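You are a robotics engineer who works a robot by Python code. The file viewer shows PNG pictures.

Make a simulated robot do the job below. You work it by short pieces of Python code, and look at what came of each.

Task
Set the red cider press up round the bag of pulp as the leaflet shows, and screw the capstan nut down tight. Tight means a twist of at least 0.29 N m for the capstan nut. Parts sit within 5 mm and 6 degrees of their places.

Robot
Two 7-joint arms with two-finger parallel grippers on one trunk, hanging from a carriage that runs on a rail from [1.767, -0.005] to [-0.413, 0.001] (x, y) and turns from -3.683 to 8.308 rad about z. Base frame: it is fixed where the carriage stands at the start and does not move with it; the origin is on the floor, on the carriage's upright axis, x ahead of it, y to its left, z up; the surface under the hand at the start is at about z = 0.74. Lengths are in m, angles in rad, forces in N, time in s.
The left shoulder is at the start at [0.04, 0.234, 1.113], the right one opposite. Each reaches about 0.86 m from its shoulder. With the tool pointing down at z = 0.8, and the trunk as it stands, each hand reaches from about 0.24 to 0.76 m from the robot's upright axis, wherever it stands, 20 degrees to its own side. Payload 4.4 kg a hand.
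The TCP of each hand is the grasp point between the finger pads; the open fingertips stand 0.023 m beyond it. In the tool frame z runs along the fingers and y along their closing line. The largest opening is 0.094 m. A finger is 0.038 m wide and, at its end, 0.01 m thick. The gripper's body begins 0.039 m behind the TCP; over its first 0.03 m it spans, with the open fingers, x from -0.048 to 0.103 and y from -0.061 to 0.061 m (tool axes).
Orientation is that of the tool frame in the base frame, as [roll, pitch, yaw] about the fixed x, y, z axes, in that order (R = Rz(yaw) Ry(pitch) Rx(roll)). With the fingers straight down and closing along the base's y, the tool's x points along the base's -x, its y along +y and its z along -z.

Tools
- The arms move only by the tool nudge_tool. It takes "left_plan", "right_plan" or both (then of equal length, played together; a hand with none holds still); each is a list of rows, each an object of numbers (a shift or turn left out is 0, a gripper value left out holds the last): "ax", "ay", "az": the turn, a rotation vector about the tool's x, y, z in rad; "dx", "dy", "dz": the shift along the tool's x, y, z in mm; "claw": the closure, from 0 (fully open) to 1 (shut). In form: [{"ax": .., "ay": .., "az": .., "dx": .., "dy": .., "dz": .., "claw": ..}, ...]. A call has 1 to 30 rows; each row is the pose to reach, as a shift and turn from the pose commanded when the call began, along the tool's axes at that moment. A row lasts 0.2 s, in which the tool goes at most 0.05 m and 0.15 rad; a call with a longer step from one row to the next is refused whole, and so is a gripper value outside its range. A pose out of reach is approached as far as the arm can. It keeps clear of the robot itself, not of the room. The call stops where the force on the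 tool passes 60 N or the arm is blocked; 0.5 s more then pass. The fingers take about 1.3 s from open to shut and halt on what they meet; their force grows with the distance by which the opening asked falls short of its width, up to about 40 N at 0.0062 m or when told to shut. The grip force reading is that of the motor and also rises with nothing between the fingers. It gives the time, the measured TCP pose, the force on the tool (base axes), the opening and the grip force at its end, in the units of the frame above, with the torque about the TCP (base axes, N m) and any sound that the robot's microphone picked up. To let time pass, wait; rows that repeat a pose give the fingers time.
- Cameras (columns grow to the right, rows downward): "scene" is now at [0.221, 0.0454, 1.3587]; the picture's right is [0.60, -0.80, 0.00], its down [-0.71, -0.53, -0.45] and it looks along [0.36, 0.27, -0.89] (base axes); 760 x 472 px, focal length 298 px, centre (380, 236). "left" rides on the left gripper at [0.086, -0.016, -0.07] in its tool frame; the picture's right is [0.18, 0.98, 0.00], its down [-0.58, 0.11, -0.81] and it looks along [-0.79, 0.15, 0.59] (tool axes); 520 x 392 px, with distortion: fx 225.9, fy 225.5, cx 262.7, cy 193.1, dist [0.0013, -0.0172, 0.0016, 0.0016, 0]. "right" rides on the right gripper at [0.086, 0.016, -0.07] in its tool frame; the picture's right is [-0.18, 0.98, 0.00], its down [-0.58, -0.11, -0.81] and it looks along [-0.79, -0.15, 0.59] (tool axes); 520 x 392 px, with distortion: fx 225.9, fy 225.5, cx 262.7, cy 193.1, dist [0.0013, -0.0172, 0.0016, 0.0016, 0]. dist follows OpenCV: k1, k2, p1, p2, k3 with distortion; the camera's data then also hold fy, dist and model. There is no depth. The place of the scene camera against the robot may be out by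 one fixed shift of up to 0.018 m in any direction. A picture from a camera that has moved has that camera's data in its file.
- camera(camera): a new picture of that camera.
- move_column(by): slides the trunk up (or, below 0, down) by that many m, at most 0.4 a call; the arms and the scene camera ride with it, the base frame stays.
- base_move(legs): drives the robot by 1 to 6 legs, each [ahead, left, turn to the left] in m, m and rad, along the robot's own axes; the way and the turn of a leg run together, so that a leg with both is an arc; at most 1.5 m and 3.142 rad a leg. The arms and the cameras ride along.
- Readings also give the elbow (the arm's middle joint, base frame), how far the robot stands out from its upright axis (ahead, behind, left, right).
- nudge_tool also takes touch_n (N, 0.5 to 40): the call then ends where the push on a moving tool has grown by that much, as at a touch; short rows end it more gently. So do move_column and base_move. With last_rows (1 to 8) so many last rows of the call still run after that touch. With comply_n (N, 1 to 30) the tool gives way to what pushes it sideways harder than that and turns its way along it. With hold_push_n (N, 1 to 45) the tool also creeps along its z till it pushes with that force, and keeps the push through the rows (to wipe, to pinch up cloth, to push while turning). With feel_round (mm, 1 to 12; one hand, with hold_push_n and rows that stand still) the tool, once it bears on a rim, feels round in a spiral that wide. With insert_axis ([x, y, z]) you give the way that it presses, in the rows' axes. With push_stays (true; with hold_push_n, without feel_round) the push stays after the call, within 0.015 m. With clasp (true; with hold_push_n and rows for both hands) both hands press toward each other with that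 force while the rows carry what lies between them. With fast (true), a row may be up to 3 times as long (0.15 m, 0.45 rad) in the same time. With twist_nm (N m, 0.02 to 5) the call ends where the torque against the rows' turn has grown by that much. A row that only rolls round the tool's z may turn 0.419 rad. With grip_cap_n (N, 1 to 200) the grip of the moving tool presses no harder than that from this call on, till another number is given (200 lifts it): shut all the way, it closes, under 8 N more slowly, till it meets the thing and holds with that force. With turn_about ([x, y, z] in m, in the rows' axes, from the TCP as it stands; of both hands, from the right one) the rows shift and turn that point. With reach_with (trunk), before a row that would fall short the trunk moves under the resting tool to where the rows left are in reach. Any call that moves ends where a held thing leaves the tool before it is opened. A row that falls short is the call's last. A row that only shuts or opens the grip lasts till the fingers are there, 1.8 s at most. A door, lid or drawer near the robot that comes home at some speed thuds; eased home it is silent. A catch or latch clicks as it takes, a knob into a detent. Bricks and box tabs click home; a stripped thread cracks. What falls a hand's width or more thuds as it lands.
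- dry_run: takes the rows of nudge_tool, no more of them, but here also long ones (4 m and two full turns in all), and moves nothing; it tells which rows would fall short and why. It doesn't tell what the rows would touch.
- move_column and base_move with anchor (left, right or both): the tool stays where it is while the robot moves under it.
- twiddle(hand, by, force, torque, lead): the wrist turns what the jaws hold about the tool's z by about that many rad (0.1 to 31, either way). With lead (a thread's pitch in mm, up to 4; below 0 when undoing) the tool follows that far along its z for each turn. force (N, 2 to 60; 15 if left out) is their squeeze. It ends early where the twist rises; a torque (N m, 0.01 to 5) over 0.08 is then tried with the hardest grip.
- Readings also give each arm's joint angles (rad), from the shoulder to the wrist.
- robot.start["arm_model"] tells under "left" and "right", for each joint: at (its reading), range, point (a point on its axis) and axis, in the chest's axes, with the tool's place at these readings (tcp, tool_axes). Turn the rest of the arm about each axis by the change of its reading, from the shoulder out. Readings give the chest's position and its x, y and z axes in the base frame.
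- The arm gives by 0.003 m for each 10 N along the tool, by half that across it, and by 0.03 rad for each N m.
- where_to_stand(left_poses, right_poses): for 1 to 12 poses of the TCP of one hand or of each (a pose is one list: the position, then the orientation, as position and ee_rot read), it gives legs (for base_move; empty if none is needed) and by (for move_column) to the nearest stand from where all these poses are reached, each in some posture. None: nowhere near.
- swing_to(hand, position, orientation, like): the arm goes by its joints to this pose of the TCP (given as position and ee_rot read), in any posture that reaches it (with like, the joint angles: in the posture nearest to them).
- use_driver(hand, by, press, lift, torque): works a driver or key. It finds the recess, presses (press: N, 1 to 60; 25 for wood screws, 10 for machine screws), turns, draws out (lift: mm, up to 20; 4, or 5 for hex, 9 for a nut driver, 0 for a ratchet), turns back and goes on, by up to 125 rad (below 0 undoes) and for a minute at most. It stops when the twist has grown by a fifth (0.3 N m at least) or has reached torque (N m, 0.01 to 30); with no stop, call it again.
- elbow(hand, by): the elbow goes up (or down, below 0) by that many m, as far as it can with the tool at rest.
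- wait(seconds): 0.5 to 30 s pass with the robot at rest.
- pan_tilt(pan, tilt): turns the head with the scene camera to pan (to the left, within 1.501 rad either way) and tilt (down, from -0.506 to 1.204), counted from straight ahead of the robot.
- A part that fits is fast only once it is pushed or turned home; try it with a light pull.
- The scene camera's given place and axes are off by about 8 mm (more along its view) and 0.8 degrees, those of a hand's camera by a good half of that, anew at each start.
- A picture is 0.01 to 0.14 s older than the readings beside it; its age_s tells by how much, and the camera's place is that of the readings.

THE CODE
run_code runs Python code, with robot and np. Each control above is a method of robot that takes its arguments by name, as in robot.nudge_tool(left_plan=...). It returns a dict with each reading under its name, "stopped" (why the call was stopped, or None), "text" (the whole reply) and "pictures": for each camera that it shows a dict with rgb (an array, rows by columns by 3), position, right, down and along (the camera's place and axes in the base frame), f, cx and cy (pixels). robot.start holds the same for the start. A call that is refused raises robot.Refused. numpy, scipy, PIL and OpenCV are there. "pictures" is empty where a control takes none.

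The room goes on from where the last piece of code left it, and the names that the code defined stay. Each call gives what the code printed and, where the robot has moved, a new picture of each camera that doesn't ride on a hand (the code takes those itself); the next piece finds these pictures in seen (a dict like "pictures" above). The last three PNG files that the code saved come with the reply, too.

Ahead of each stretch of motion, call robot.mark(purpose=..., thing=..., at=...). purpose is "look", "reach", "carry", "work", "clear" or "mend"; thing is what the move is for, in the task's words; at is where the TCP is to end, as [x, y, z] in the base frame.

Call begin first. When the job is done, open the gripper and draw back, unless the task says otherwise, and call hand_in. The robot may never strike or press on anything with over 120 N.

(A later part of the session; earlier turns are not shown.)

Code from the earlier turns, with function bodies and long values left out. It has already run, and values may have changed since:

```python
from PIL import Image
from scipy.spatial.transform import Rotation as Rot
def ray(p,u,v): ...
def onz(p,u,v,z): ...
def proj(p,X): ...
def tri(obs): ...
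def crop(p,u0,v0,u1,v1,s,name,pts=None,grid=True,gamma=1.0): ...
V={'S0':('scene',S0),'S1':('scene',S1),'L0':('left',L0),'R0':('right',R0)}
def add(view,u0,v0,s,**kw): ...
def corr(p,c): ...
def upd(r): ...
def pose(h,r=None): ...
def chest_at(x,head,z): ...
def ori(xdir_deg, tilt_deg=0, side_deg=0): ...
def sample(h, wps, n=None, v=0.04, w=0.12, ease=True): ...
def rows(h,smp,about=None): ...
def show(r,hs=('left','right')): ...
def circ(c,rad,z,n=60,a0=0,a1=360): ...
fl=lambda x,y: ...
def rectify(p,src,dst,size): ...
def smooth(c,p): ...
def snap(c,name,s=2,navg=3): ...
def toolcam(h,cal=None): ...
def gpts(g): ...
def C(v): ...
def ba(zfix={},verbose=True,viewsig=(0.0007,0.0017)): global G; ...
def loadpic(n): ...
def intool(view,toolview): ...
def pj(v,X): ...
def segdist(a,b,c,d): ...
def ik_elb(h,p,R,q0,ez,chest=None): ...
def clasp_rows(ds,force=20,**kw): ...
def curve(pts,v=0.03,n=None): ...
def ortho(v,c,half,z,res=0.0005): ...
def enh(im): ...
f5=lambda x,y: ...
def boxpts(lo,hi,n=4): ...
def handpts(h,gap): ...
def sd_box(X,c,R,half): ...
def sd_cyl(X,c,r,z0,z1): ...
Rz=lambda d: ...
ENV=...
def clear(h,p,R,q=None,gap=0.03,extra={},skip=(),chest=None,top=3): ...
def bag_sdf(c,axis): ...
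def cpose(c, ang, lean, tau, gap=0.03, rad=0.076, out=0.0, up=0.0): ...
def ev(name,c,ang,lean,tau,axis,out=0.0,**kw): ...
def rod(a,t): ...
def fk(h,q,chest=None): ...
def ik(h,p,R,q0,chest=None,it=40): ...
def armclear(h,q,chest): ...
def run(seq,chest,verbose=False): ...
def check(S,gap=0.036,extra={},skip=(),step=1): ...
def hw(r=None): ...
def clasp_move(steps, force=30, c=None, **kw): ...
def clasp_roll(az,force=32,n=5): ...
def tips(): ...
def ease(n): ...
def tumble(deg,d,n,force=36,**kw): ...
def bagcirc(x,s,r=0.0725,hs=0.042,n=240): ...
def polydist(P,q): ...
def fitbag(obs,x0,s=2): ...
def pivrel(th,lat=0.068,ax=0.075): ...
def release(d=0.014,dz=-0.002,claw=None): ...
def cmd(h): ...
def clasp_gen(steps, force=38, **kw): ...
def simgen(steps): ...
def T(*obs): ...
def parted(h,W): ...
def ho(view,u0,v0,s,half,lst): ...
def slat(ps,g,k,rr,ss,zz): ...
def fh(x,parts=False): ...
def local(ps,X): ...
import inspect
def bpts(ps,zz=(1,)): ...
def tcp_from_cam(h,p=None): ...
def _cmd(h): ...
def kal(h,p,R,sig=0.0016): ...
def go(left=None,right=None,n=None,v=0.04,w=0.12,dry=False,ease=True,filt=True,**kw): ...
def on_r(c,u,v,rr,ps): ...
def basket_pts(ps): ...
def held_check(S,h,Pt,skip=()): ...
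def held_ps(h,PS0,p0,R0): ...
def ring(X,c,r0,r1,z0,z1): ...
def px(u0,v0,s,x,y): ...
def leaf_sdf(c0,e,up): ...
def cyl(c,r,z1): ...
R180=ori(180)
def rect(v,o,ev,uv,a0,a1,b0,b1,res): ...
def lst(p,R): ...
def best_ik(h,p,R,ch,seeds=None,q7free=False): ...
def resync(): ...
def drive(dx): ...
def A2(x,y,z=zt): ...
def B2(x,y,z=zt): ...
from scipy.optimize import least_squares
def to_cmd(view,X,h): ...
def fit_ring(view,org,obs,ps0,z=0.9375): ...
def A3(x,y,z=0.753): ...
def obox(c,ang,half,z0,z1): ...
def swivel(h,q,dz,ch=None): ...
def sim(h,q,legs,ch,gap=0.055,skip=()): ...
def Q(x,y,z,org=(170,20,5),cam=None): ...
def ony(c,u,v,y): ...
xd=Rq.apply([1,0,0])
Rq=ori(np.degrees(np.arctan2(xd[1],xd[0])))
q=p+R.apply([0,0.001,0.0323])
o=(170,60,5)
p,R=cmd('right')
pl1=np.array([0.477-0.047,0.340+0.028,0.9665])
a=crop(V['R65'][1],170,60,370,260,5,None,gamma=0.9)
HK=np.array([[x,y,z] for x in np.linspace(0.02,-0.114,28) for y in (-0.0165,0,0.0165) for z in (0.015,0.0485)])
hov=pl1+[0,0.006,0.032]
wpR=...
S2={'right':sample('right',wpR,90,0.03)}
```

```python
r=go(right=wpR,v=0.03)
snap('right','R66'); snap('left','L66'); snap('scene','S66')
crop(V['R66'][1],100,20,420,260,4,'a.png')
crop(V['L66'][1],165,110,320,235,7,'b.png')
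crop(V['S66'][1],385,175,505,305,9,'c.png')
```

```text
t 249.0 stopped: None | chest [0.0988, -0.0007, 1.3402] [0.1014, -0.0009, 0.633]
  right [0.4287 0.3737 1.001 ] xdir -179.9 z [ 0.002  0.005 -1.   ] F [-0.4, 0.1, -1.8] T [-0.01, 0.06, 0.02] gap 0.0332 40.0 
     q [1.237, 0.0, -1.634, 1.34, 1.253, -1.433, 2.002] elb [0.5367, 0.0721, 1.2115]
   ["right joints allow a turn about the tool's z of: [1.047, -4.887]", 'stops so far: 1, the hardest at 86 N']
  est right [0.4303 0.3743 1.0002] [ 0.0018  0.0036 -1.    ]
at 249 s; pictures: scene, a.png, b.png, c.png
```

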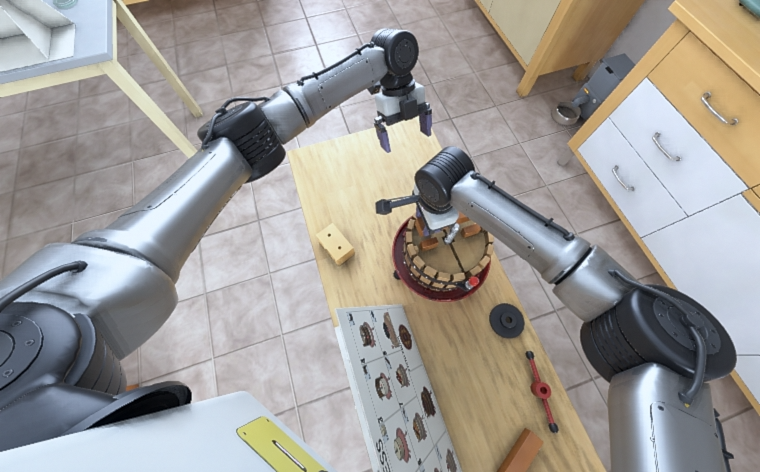

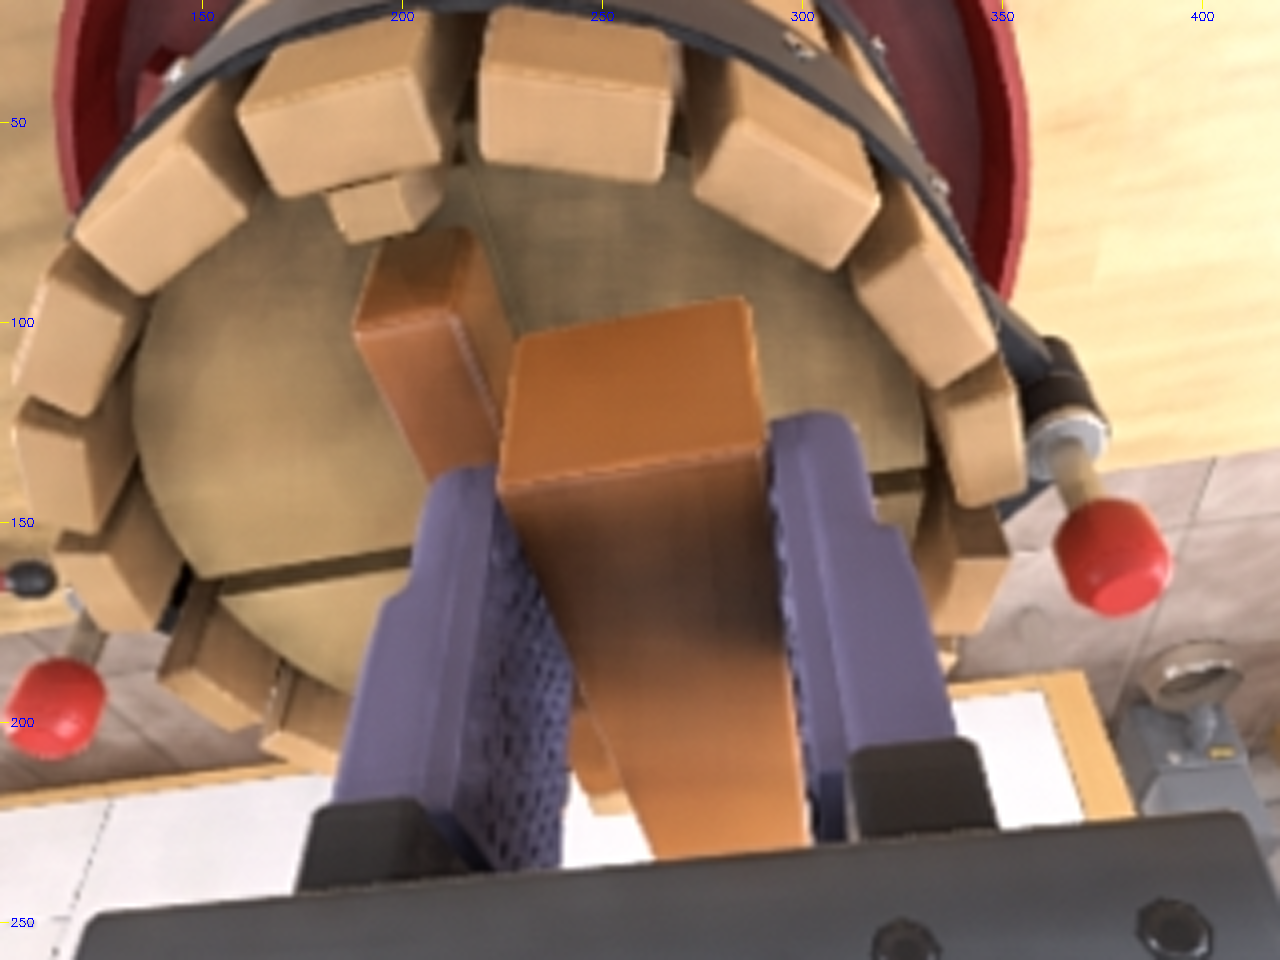

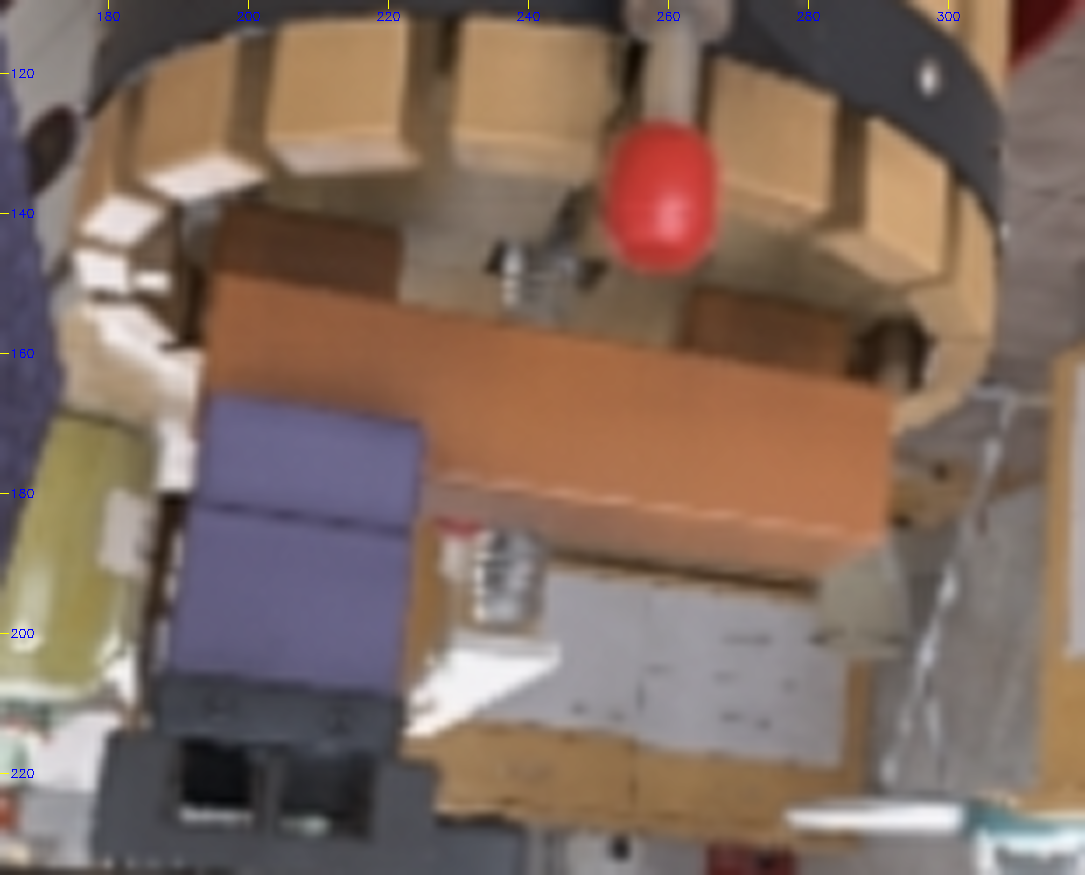

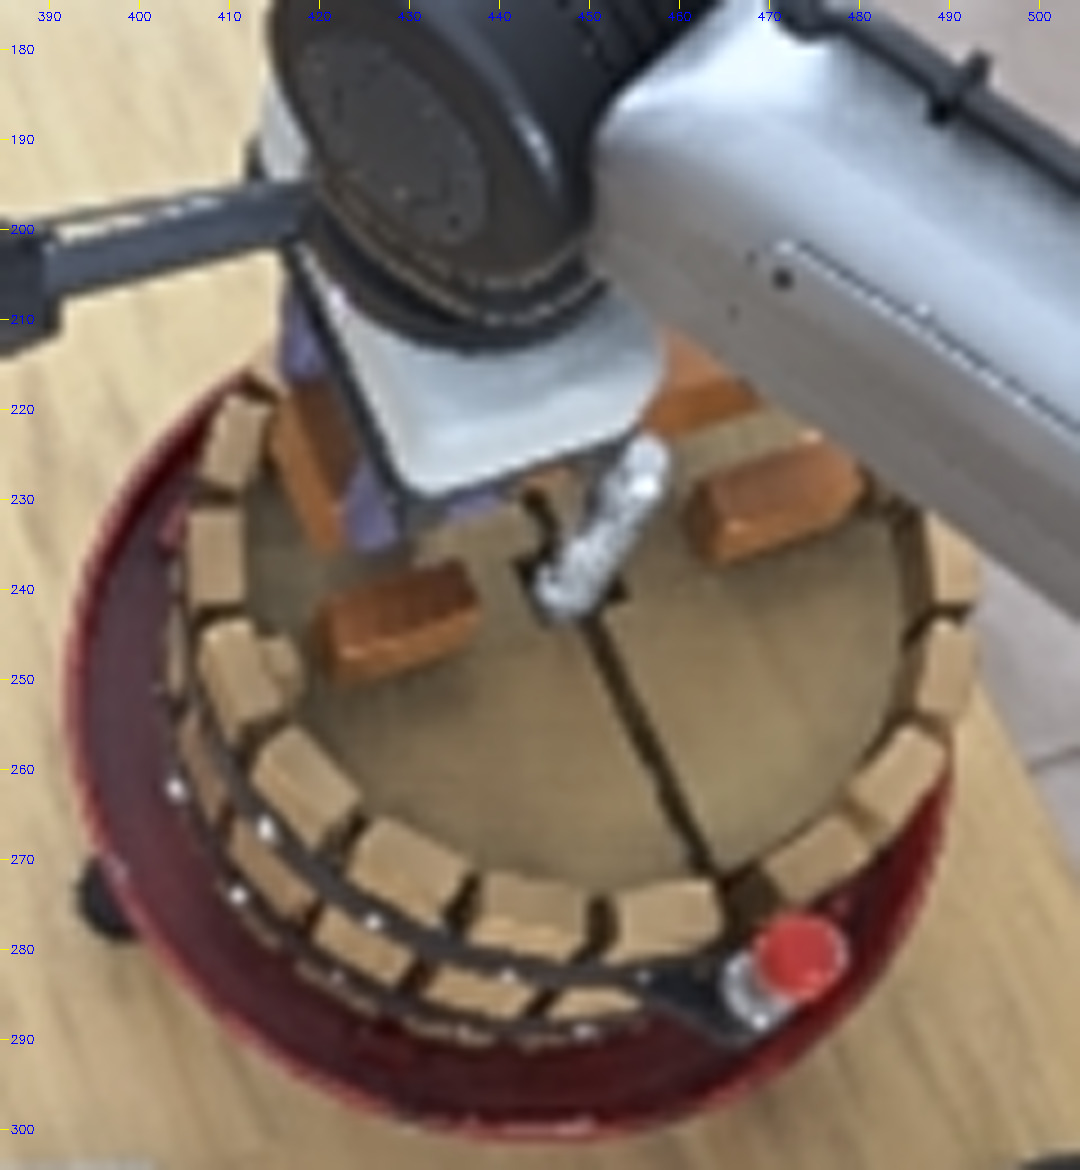

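```python
o=(100,20,4)
inn=((275,196),(416,168),(480,166),(660,183),(694,190),(836,270),(856,297),(935,390),(958,506),(247,215),(140,296),(85,416),(96,533),(152,630))
for zz in (0.059,0.0614,0.064):
    X=np.array([Q(*a,zz,o) for a in inn])
    s=least_squares(lambda x: np.linalg.norm(X[:,:2]-x[:2],axis=1)-x[2],[-0.047,-0.03,0.088]); s2=least_squares(lambda x: np.linalg.norm(X[:,:2]-x[:2],axis=1)-0.0885,[-0.047,-0.03])
    print(zz,s.x,s2.x,np.abs(s2.fun).max().round(4),'mid slat',((X[0]+X[1])/2).round(4))
zp=0.0614+0.0198
print('seam near edge',[Q(*a,zp,o).round(4).tolist() for a in ((200,580),(410,548),(873,474),(922,468))])
print('seam far edge',[Q(*a,zp,o).round(4).tolist() for a in ((217,597),(410,565),(875,495),(920,490))])
print('handle base',[Q(*a,zp,o).round(4).tolist() for a in ((385,240),(468,226),(518,335))])
for dz in (0.024,0.026,0.028): print('handle top',[Q(*a,zp-dz,o).round(4).tolist() for a in ((354,330),(456,312),(427,482),(502,430))])
print('pins',[Q(*a,0.048,o).round(4).tolist() for a in ((56,709),(1113,558))])
c=C('L66')
print('block in L',[ony(c,*px(165,110,7,*a),0.3743+0.0165).round(4).tolist() for a in ((213,272),(896,395),(886,535),(425,476))])
print('finger tip',[ony(c,*px(165,110,7,*a),0.3743+0.028).round(4).tolist() for a in ((213,392),(422,422))])
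```

```text
0.059 [-0.0452 -0.0333  0.0867] [-0.0474 -0.0333] 0.0026 mid slat [ 0.0407 -0.0356  0.059 ]
0.0614 [-0.0477 -0.0342  0.0882] [-0.048  -0.0342] 0.0013 mid slat [ 0.0398 -0.0366  0.0614]
0.064 [-0.0503 -0.0352  0.09  ] [-0.0486 -0.0352] 0.0019 mid slat [ 0.0388 -0.0376  0.064 ]
seam near edge [[-0.0467, -0.1205, 0.0812], [-0.0466, -0.0664, 0.0812], [-0.0453, 0.0394, 0.0812], [-0.0457, 0.0497, 0.0812]]
seam far edge [[-0.053, -0.1199, 0.0812], [-0.0519, -0.0687, 0.0812], [-0.0514, 0.0399, 0.0812], [-0.0519, 0.0496, 0.0812]]
handle base [[0.0222, -0.0419, 0.0812], [0.0217, -0.0274, 0.0812], [0.0008, -0.0252, 0.0812]]
handle top [[0.0206, -0.0434, 0.0572], [0.0204, -0.0269, 0.0572], [-0.0101, -0.0439, 0.0572], [-0.0018, -0.0269, 0.0572]]
handle top [[0.0217, -0.0425, 0.0552], [0.0215, -0.0262, 0.0552], [-0.0086, -0.043, 0.0552], [-0.0004, -0.0263, 0.0552]]
handle top [[0.0228, -0.0416, 0.0532], [0.0225, -0.0256, 0.0532], [-0.007, -0.042, 0.0532], [0.001, -0.0256, 0.0532]]
pins [[-0.0485, -0.1473, 0.048], [-0.0448, 0.0782, 0.048]]
block in L [[0.4073, 0.3908, 0.9539], [0.5428, 0.3908, 0.9544], [0.5424, 0.3908, 0.9841], [0.4496, 0.3908, 0.986]]
finger tip [[0.4106, 0.4023, 0.9795], [0.4468, 0.4023, 0.979]]
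at 249 s; pictures: none, as the robot has not moved
```

```python
p,R=cmd('right')
q=p+R.apply([-0.0012,-0.0066,0]); print(q)
r=go(right=[(np.r_[q[:2],p[2]-0.005],R180,None),(np.r_[q[:2],p[2]-0.02],R180,None),(np.r_[q[:2],p[2]-0.038],R180,None)],n=11,ease=False,touch_n=3)
snap('right','R67'); snap('left','L67')
crop(V['R67'][1],100,20,420,260,4,'a.png')
crop(V['L67'][1],165,110,320,235,7,'b.png')
```

```text
[0.4315 0.3677 1.0002]
t 251.6 stopped: stopped in row 11 (right hand): the force on the tool changed by as much as was asked; the commanded pose now lies on the row's line, as far along as the tool got | chest [0.0989, -0.0005, 1.3401] [0.1014, -0.0009, 0.633]
  right [0.4295 0.368  0.9718] xdir -179.9 z [-0.002 -0.002 -1.   ] F [-0.1, 1.1, 0.0] T [0.01, 0.02, 0.01] gap 0.0332 40.0 
     q [1.192, 0.002, -1.649, 1.309, 1.223, -1.405, 1.983] elb [0.5316, 0.0646, 1.1996]
   ["right joints allow a turn about the tool's z of: [1.047, -4.887]", 'stops so far: 1, the hardest at 86 N', "stopped in row 11 (right hand): the force on the tool changed by as much as was asked; the commanded pose now lies on the row's line, as far along as the tool got"]
  est right [0.4309 0.3686 0.9716] [-0.0023 -0.0019 -1.    ]
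at 252 s; pictures: scene, L67.png, a.png, b.png
```

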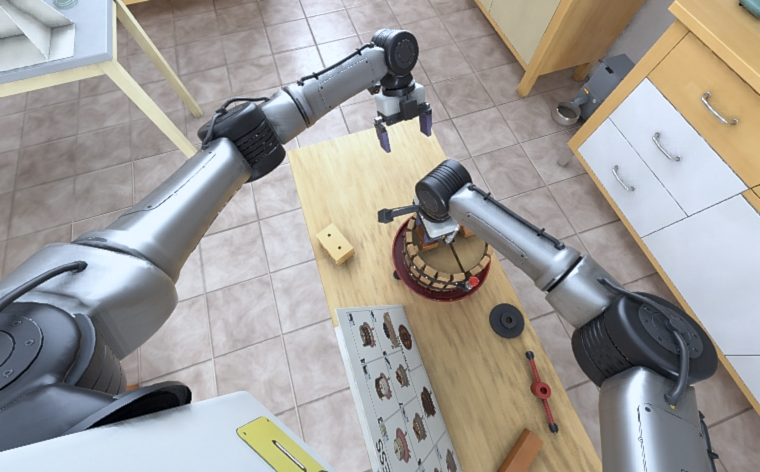

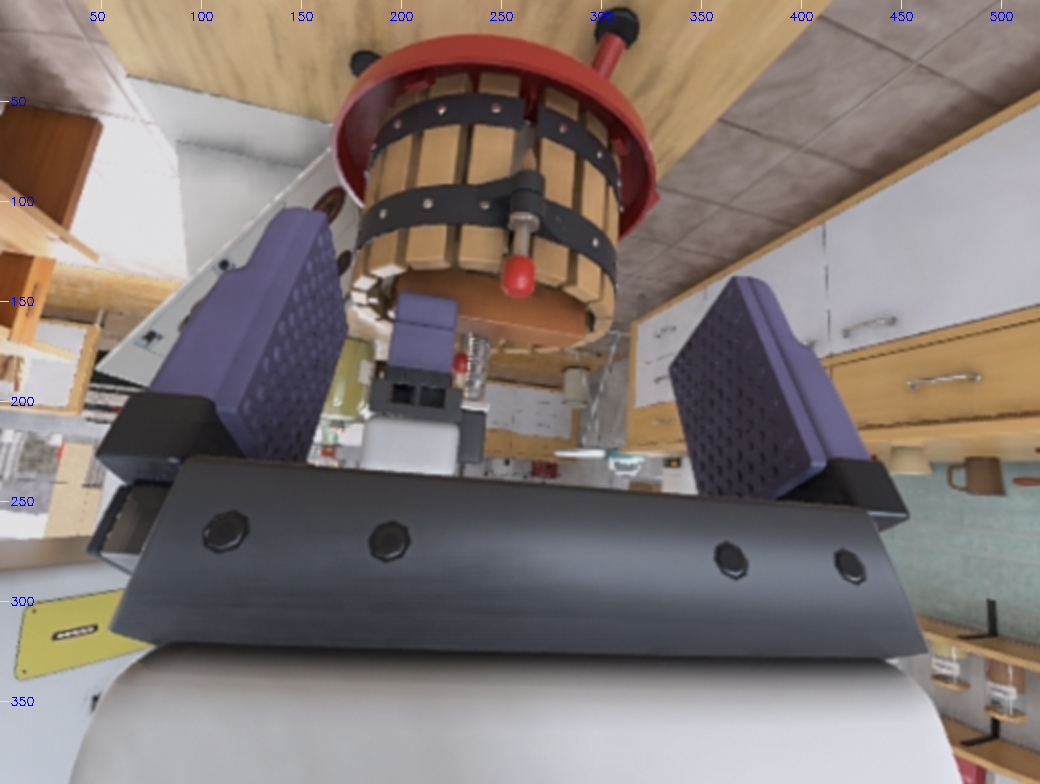

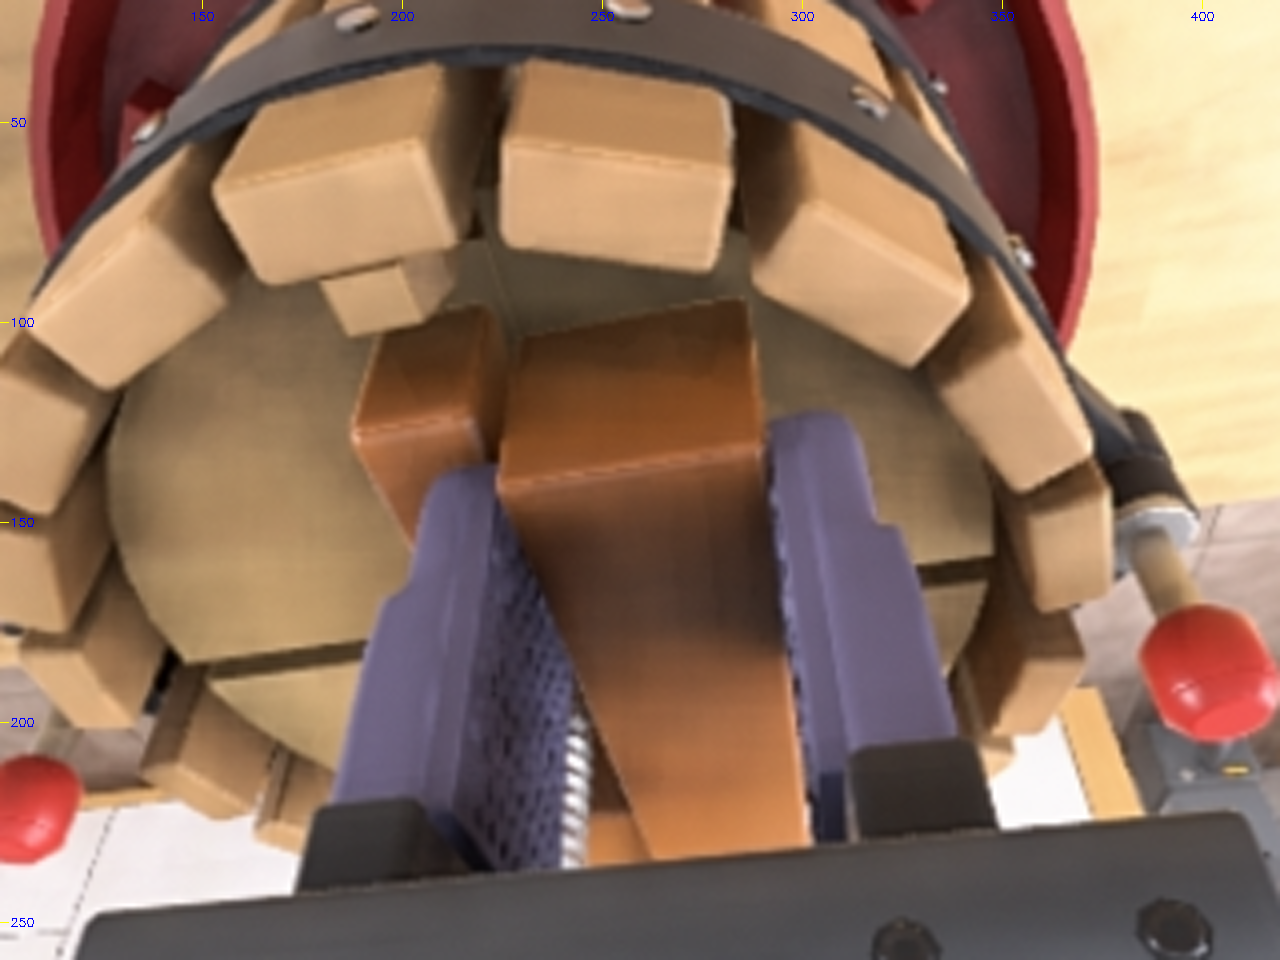

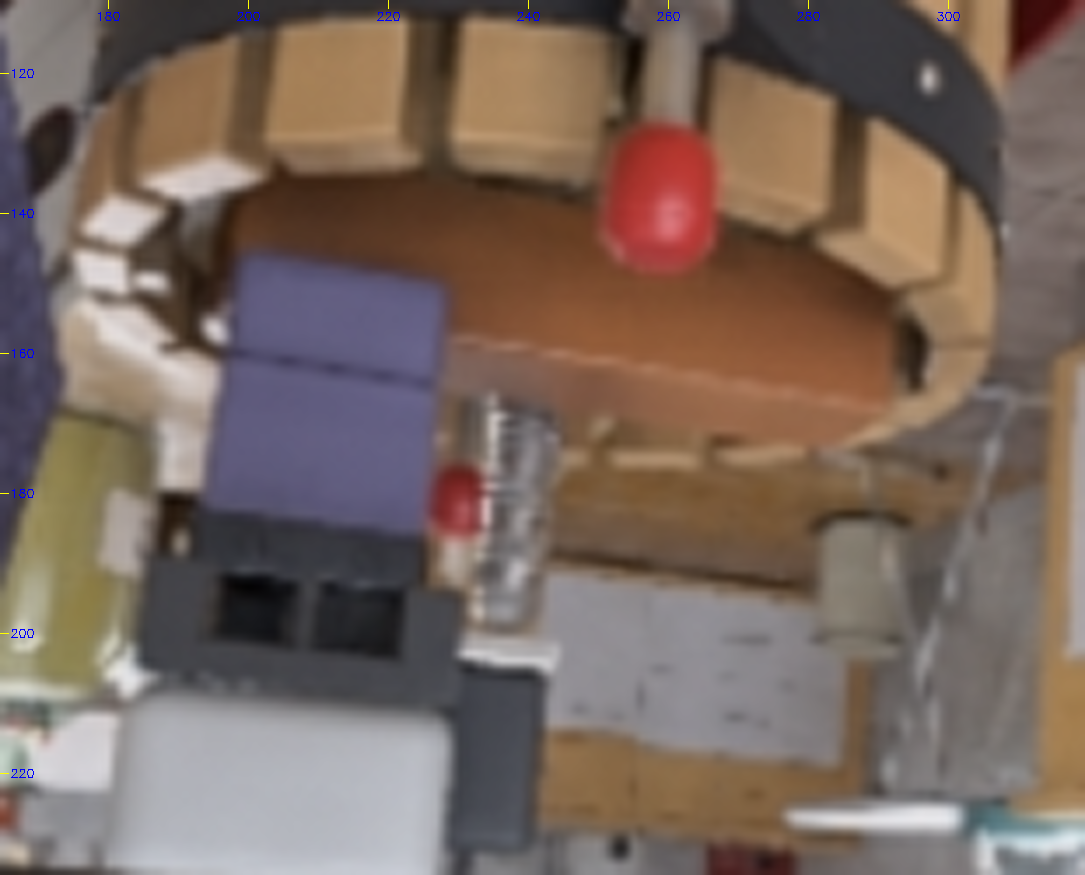

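```python
inn=((266,286),(455,245),(503,245),(713,272),(753,281),(917,368),(1022,491),(1040,613),(228,306),(108,390),(50,513),(63,630))
for zz in (0.030,0.032,0.034):
    X=np.array([Q(*a,zz,o) for a in inn])
    s=least_squares(lambda x: np.linalg.norm(X[:,:2]-x[:2],axis=1)-x[2],[-0.047,-0.03,0.088]); print(zz,s.x)
for zp in (0.050,0.052,0.054): print(zp,'seam',[Q(*a,zp,o).round(4).tolist() for a in ((183,663),(993,555))],'hbase',Q(487,306,zp,o).round(4),'htop',[Q(*a,zp-0.026,o).round(4).tolist() for a in ((352,436),(472,420))])
print([np.linalg.norm(Q(200,580,0.0812,o)-Q(922,468,0.0812,o))])
```

```text
0.03 [-0.0426 -0.026   0.0861]
0.032 [-0.0452 -0.0269  0.0878]
0.034 [-0.0479 -0.0277  0.0895]
0.05 seam [[-0.0413, -0.1111, 0.05], [-0.0418, 0.0568, 0.05]] hbase [ 0.0243 -0.0198  0.05  ] htop [[0.0247, -0.035, 0.024], [0.0241, -0.0191, 0.024]]
0.052 seam [[-0.0435, -0.1132, 0.052], [-0.044, 0.0575, 0.052]] hbase [ 0.0232 -0.0204  0.052 ] htop [[0.0234, -0.0361, 0.026], [0.0227, -0.0199, 0.026]]
0.054 seam [[-0.0457, -0.1153, 0.054], [-0.0461, 0.0582, 0.054]] hbase [ 0.0221 -0.021   0.054 ] htop [[0.022, -0.0371, 0.028], [0.0213, -0.0206, 0.028]]
[np.float64(0.1701342363785285)]
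at 252 s; pictures: none, as the robot has not moved
```

```python
p,R=cmd('right')
q=p+[-0.0005,0,-0.0022]
robot.mark(purpose='clear',thing='first block',at=(q+[0,0,0.05]).tolist())
r=go(right=[(q,R180,None),(q,R180,0.55)],n=2,ease=False)
snap('right','R68'); snap('left','L68')
crop(V['R68'][1],100,20,420,260,4,'a.png')
crop(V['R65'][1],30,60,230,230,5,'b.png')
```

```text
t 252.5 stopped: None | chest [0.1003, -0.0007, 1.3399] [0.1014, -0.0009, 0.633]
  right [0.4287 0.3699 0.9721] xdir 179.6 z [-0.001 -0.004 -1.   ] F [0.5, 3.1, 4.0] T [-0.03, -0.02, 0.02] gap 0.0417 0.0 
     q [1.19, 0.0, -1.648, 1.302, 1.223, -1.405, 1.988] elb [0.5317, 0.0654, 1.2007]
   ["right joints allow a turn about the tool's z of: [1.047, -5.061]", 'stops so far: 1, the hardest at 86 N']
  est right [0.4303 0.3692 0.9709] [-0.0001 -0.002  -1.    ]
at 253 s; pictures: scene, L68.png, a.png, b.png
```

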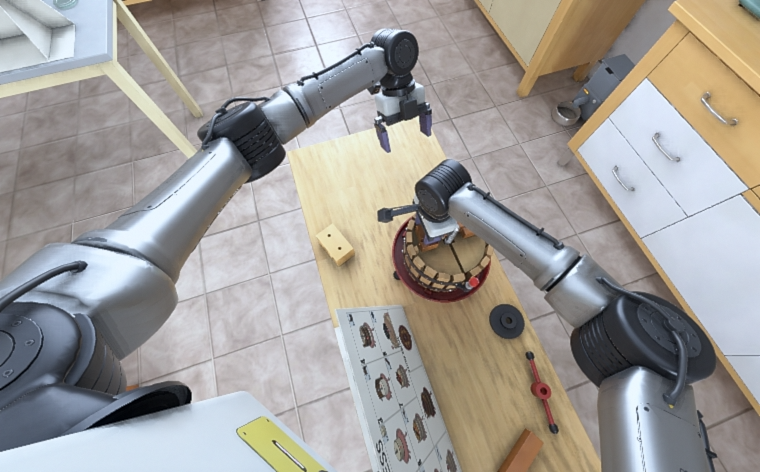

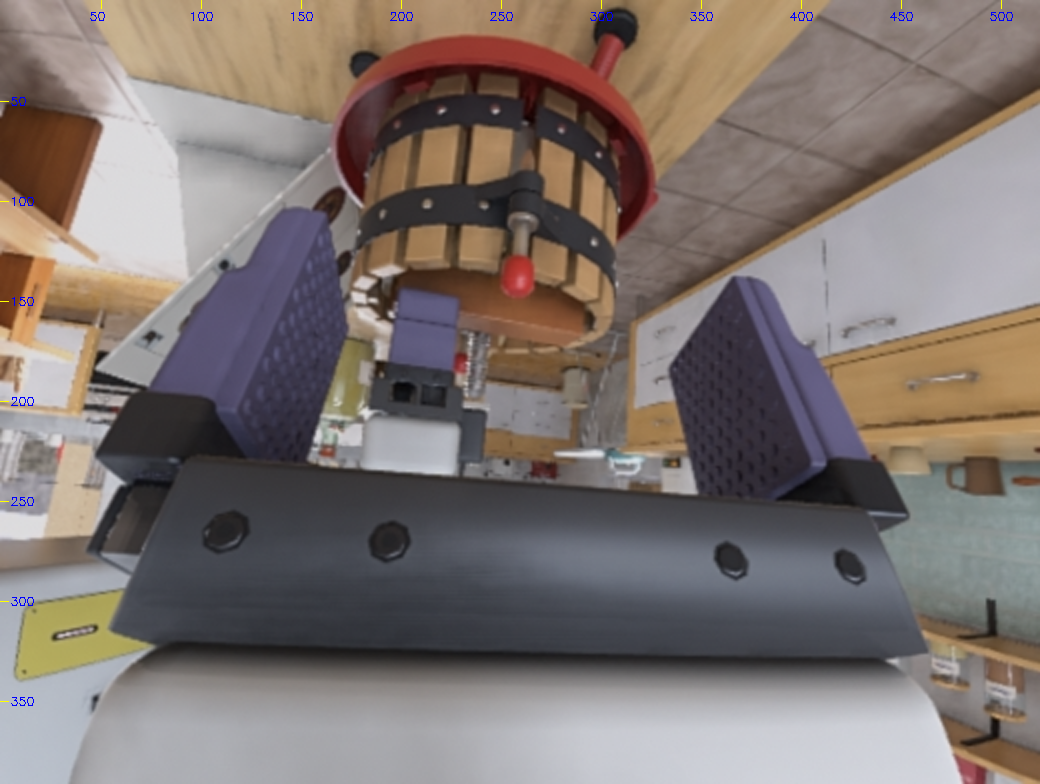

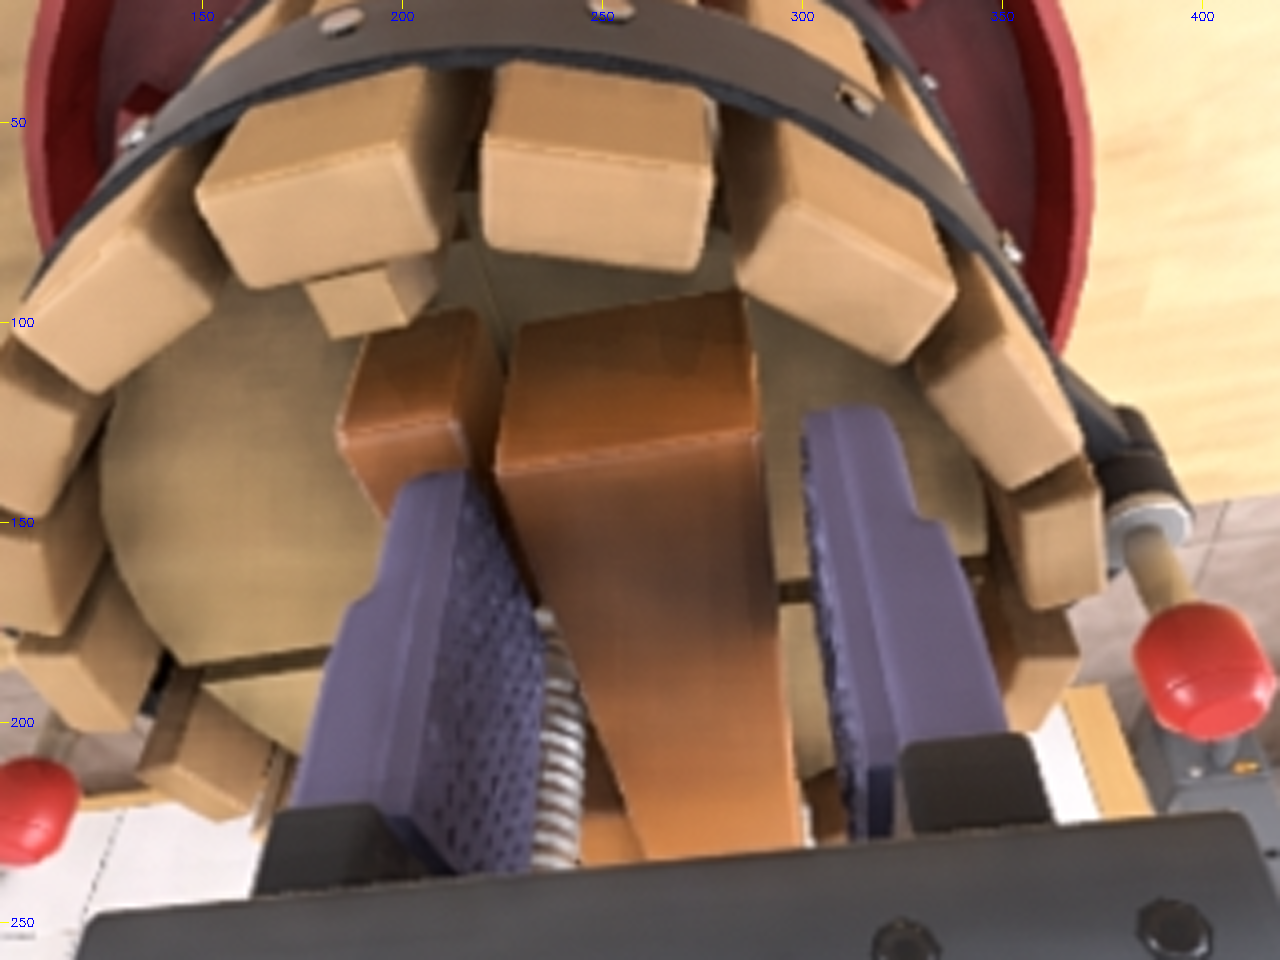

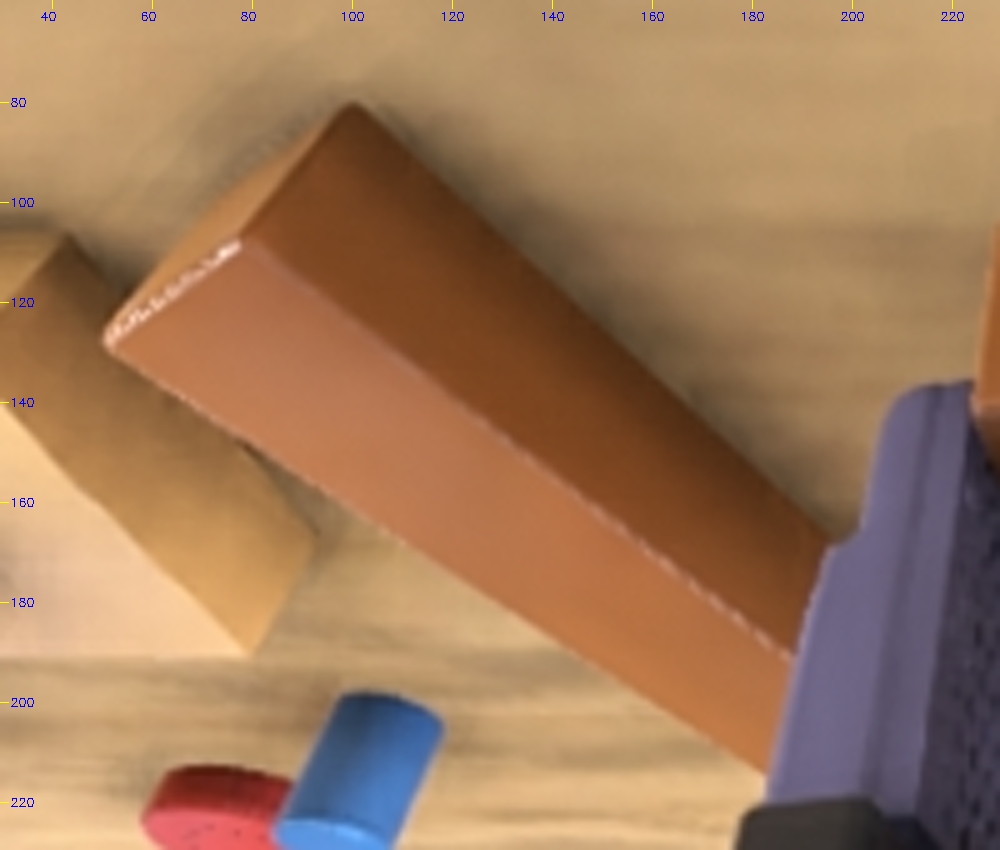

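```python
c=C('R65'); E=[onz(c,*px(30,60,5,*a),0.7725) for a in ((246,236),(100,342),(795,660),(768,778))]; print(np.round(E,4))
d1=E[2]-E[0]; d2=E[3]-E[1]; ang=np.degrees(np.arctan2(d1[1]+d2[1],d1[0]+d2[0])); print(ang)
Rb2=ori(180+ang); near=(E[0]+E[1])/2
gb2=np.r_[near[:2]-0.020*Rb2.apply([1,0,0])[:2],0.7885]; print(gb2)
ENV['b1']=obox((0.477,0.3685),0,(0.067,0.0165),0.919,0.952)
p,R=cmd('right')
wpR=[(p+[-0.001,0,0.025],None,None),((0.425,0.29,1.01),None,0.45),((0.425,0.05,0.97),ori(192),0.42),(gb2+[-0.005,0.02,0.09],Rb2,0.42),(gb2+[0,0,0.033],Rb2,0.42)]
S=go(right=wpR,dry=True,v=0.04); check({'right':sample('right',wpR,70)[3:]},gap=0.055,skip=()); print(clear('right',gb2,Rb2,None,gap=0.055,top=5))
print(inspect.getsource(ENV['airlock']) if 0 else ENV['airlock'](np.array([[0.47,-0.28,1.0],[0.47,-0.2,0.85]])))
```

```text
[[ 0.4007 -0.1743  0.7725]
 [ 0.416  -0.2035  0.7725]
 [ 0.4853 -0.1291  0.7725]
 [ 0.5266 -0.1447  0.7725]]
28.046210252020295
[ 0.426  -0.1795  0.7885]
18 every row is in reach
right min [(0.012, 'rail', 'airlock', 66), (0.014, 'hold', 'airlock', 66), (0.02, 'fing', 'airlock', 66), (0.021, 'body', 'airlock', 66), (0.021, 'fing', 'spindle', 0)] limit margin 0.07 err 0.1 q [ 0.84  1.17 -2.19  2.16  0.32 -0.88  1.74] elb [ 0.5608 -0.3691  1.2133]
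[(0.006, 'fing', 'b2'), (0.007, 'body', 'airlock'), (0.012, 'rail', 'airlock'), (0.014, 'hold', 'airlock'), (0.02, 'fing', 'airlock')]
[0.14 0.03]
at 253 s; pictures: scene
```

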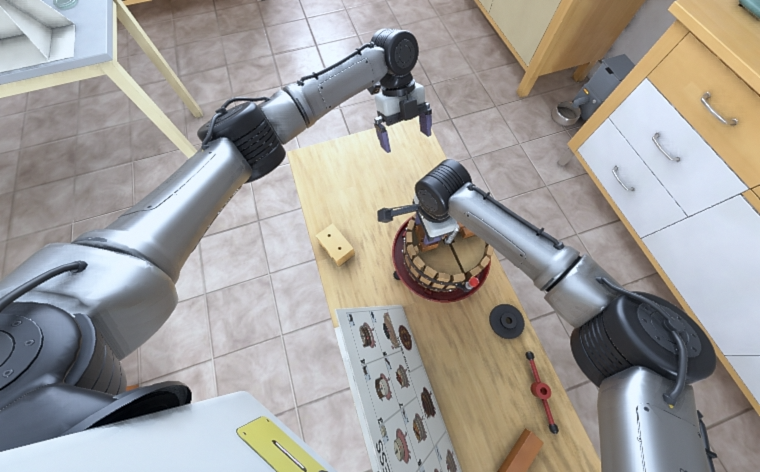

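```python
a=crop(V['R47'][1],0,5,130,125,6,None); b=crop(V['S46'][1],505,372,575,444,10,None)
Image.fromarray(np.hstack([a,b])).save('a.png')
crop(V['R63'][1],0,90,110,250,6,'b.png')
```

```text
at 253 s; pictures: a.png, b.png
```

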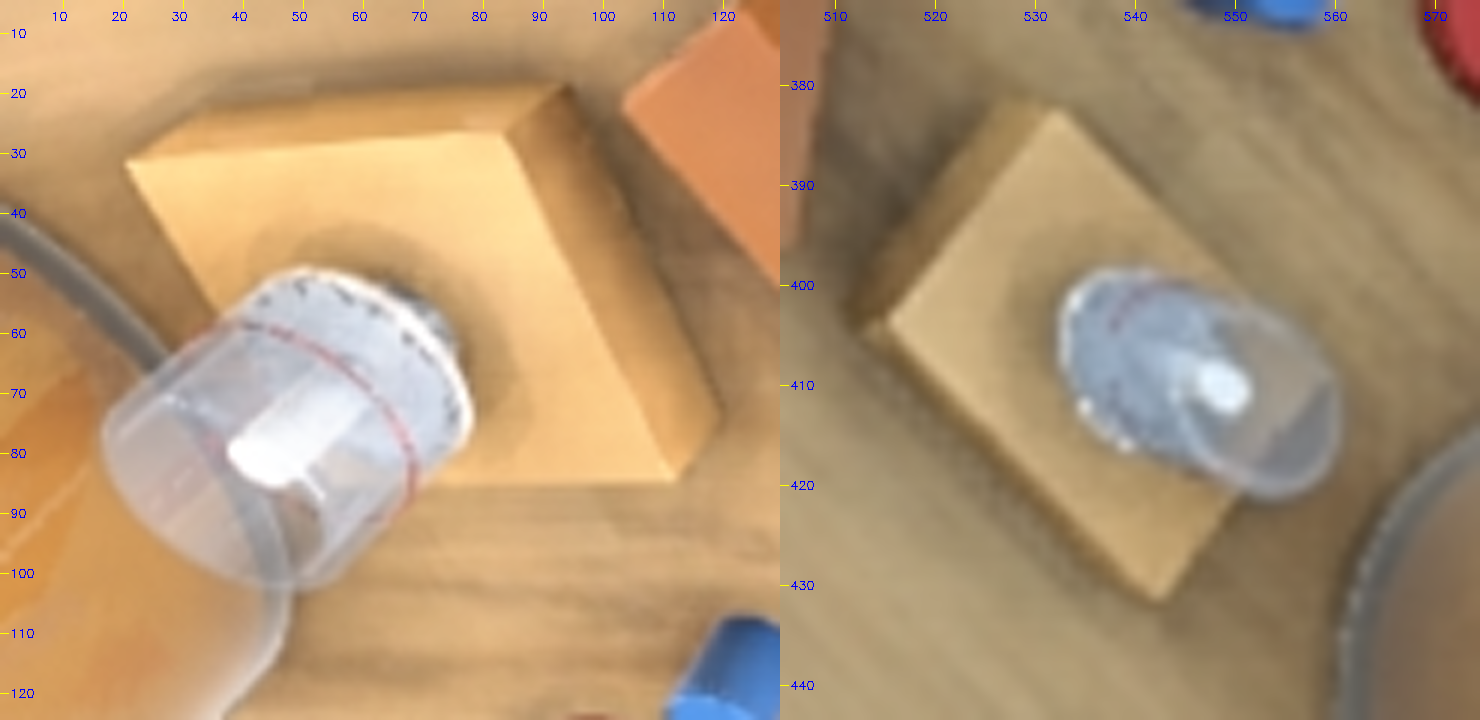

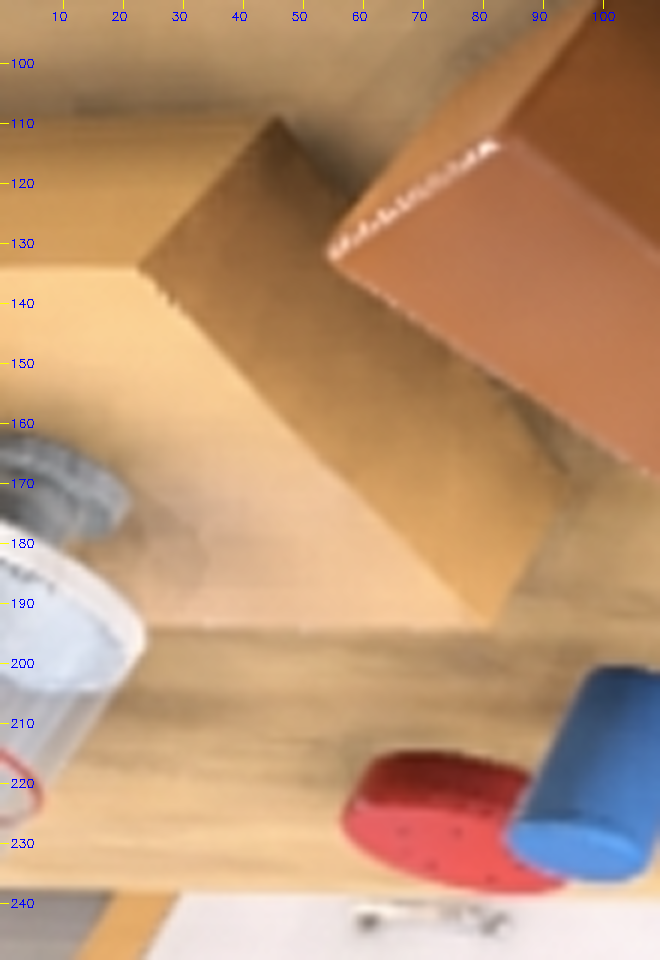

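```python
A_=('R47',0,5,6);B_=('S46',505,372,10);C_=('R63',0,90,6)
k1_=T((A_,503,131),(B_,887-780,323),(C_,137,265)); k2_=T((A_,674,480),(B_,1057-780,107),(C_,490,628))
zt=(k1_[2]+k2_[2])/2
k3_=onz(C('R47'),*px(0,5,6,125,162),zt); print(k3_)
ca=(k2_+k3_)/2; print('centre',ca)
c=C('R47'); d=ray(c,*px(0,5,6,215,485)); o_=np.array(c['position']); t=((ca-o_)[:2]@d[:2])/(d[:2]@d[:2]); top=o_+t*d; print('top',top)
angb=np.degrees(np.arctan2(*(k2_-k1_)[1::-1])); hl=(np.linalg.norm((k2_-k1_)[:2])/2,np.linalg.norm((k3_-k1_)[:2])/2); print(angb,hl)
fa=obox(ca[:2],angb,hl,0.739,zt); fb=cyl(ca[:2],0.021,top[2]+0.005)
ENV['airlock']=lambda X: np.minimum(fa(X),fb(X))
ENV['b2']=obox(near[:2]-0.067*Rb2.apply([1,0,0])[:2],ang,(0.067,0.0165),0.739,0.7725)
wpR=[(p+[-0.001,0,0.025],None,None),((0.425,0.29,1.005),None,0.45),((0.435,0.07,0.94),ori(192),0.45),(gb2+[-0.003,0.025,0.075],Rb2,0.45),(gb2+[0,0,0.033],Rb2,0.45)]
check({'right':sample('right',wpR,70)[3:]},gap=0.052,skip=()); print(clear('right',gb2,Rb2,None,gap=0.052,top=5))
```

```text
[ 0.4218 -0.2326  0.7679] [[-0.6, 0.7], [-0.3, -0.3], [-0.6, -1.0]]
[ 0.4914 -0.2322  0.7686] [[-0.2, 0.5], [-0.3, -0.3], [-1.0, -0.6]]
[ 0.421  -0.3114  0.7682]
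centre [ 0.4562 -0.2718  0.7684]
top [ 0.4545 -0.2728  0.8347]
0.28611975729147354 (np.float64(0.03478403086939319), np.float64(0.039421694345546016))
right min [(0.021, 'fing', 'spindle', 0), (0.024, 'fing', 'b1', 0), (0.024, 'fing', 'pin2', 19), (0.027, 'fing', 'halfA', 19), (0.028, 'fing', 'b2', 66)] limit margin 0.16 err 0.1 q [ 0.84  1.17 -2.2   2.16  0.32 -0.88  1.74] elb [ 0.5612 -0.3686  1.2135]
[(0.009, 'fing', 'b2'), (0.011, 'fing', 'airlock'), (0.023, 'body', 'airlock'), (0.027, 'fing', 'table'), (0.027, 'rail', 'airlock')]
at 253 s; pictures: none, as the robot has not moved
```

```python
robot.mark(purpose='reach',thing='second block',at=gb2.tolist())
r=go(right=wpR,v=0.04)
snap('right','R69'); snap('left','L69'); snap('scene','S69')
crop(V['R69'][1],170,20,370,240,5,'a.png',gamma=1.2)
crop(V['S69'][1],385,175,505,305,9,'c.png')
```

```text
t 256.6 stopped: None | chest [0.1001, -0.0012, 1.3404] [0.1014, -0.0009, 0.633]
  right [ 0.4247 -0.1806  0.8204] xdir -152.2 z [-0.001  0.006 -1.   ] F [0.5, 0.1, -0.2] T [0.01, 0.03, -0.02] gap 0.0518 0.0 
     q [0.782, 1.185, -2.129, 2.152, 0.323, -0.883, 1.716] elb [0.5531, -0.3771, 1.2119]
   ["right joints allow a turn about the tool's z of: [1.571, -4.887]", 'stops so far: 1, the hardest at 86 N']
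  est right [ 0.425  -0.1802  0.8205] [-0.0005  0.0029 -1.    ]
at 257 s; pictures: scene, S69.png, a.png, c.png
```

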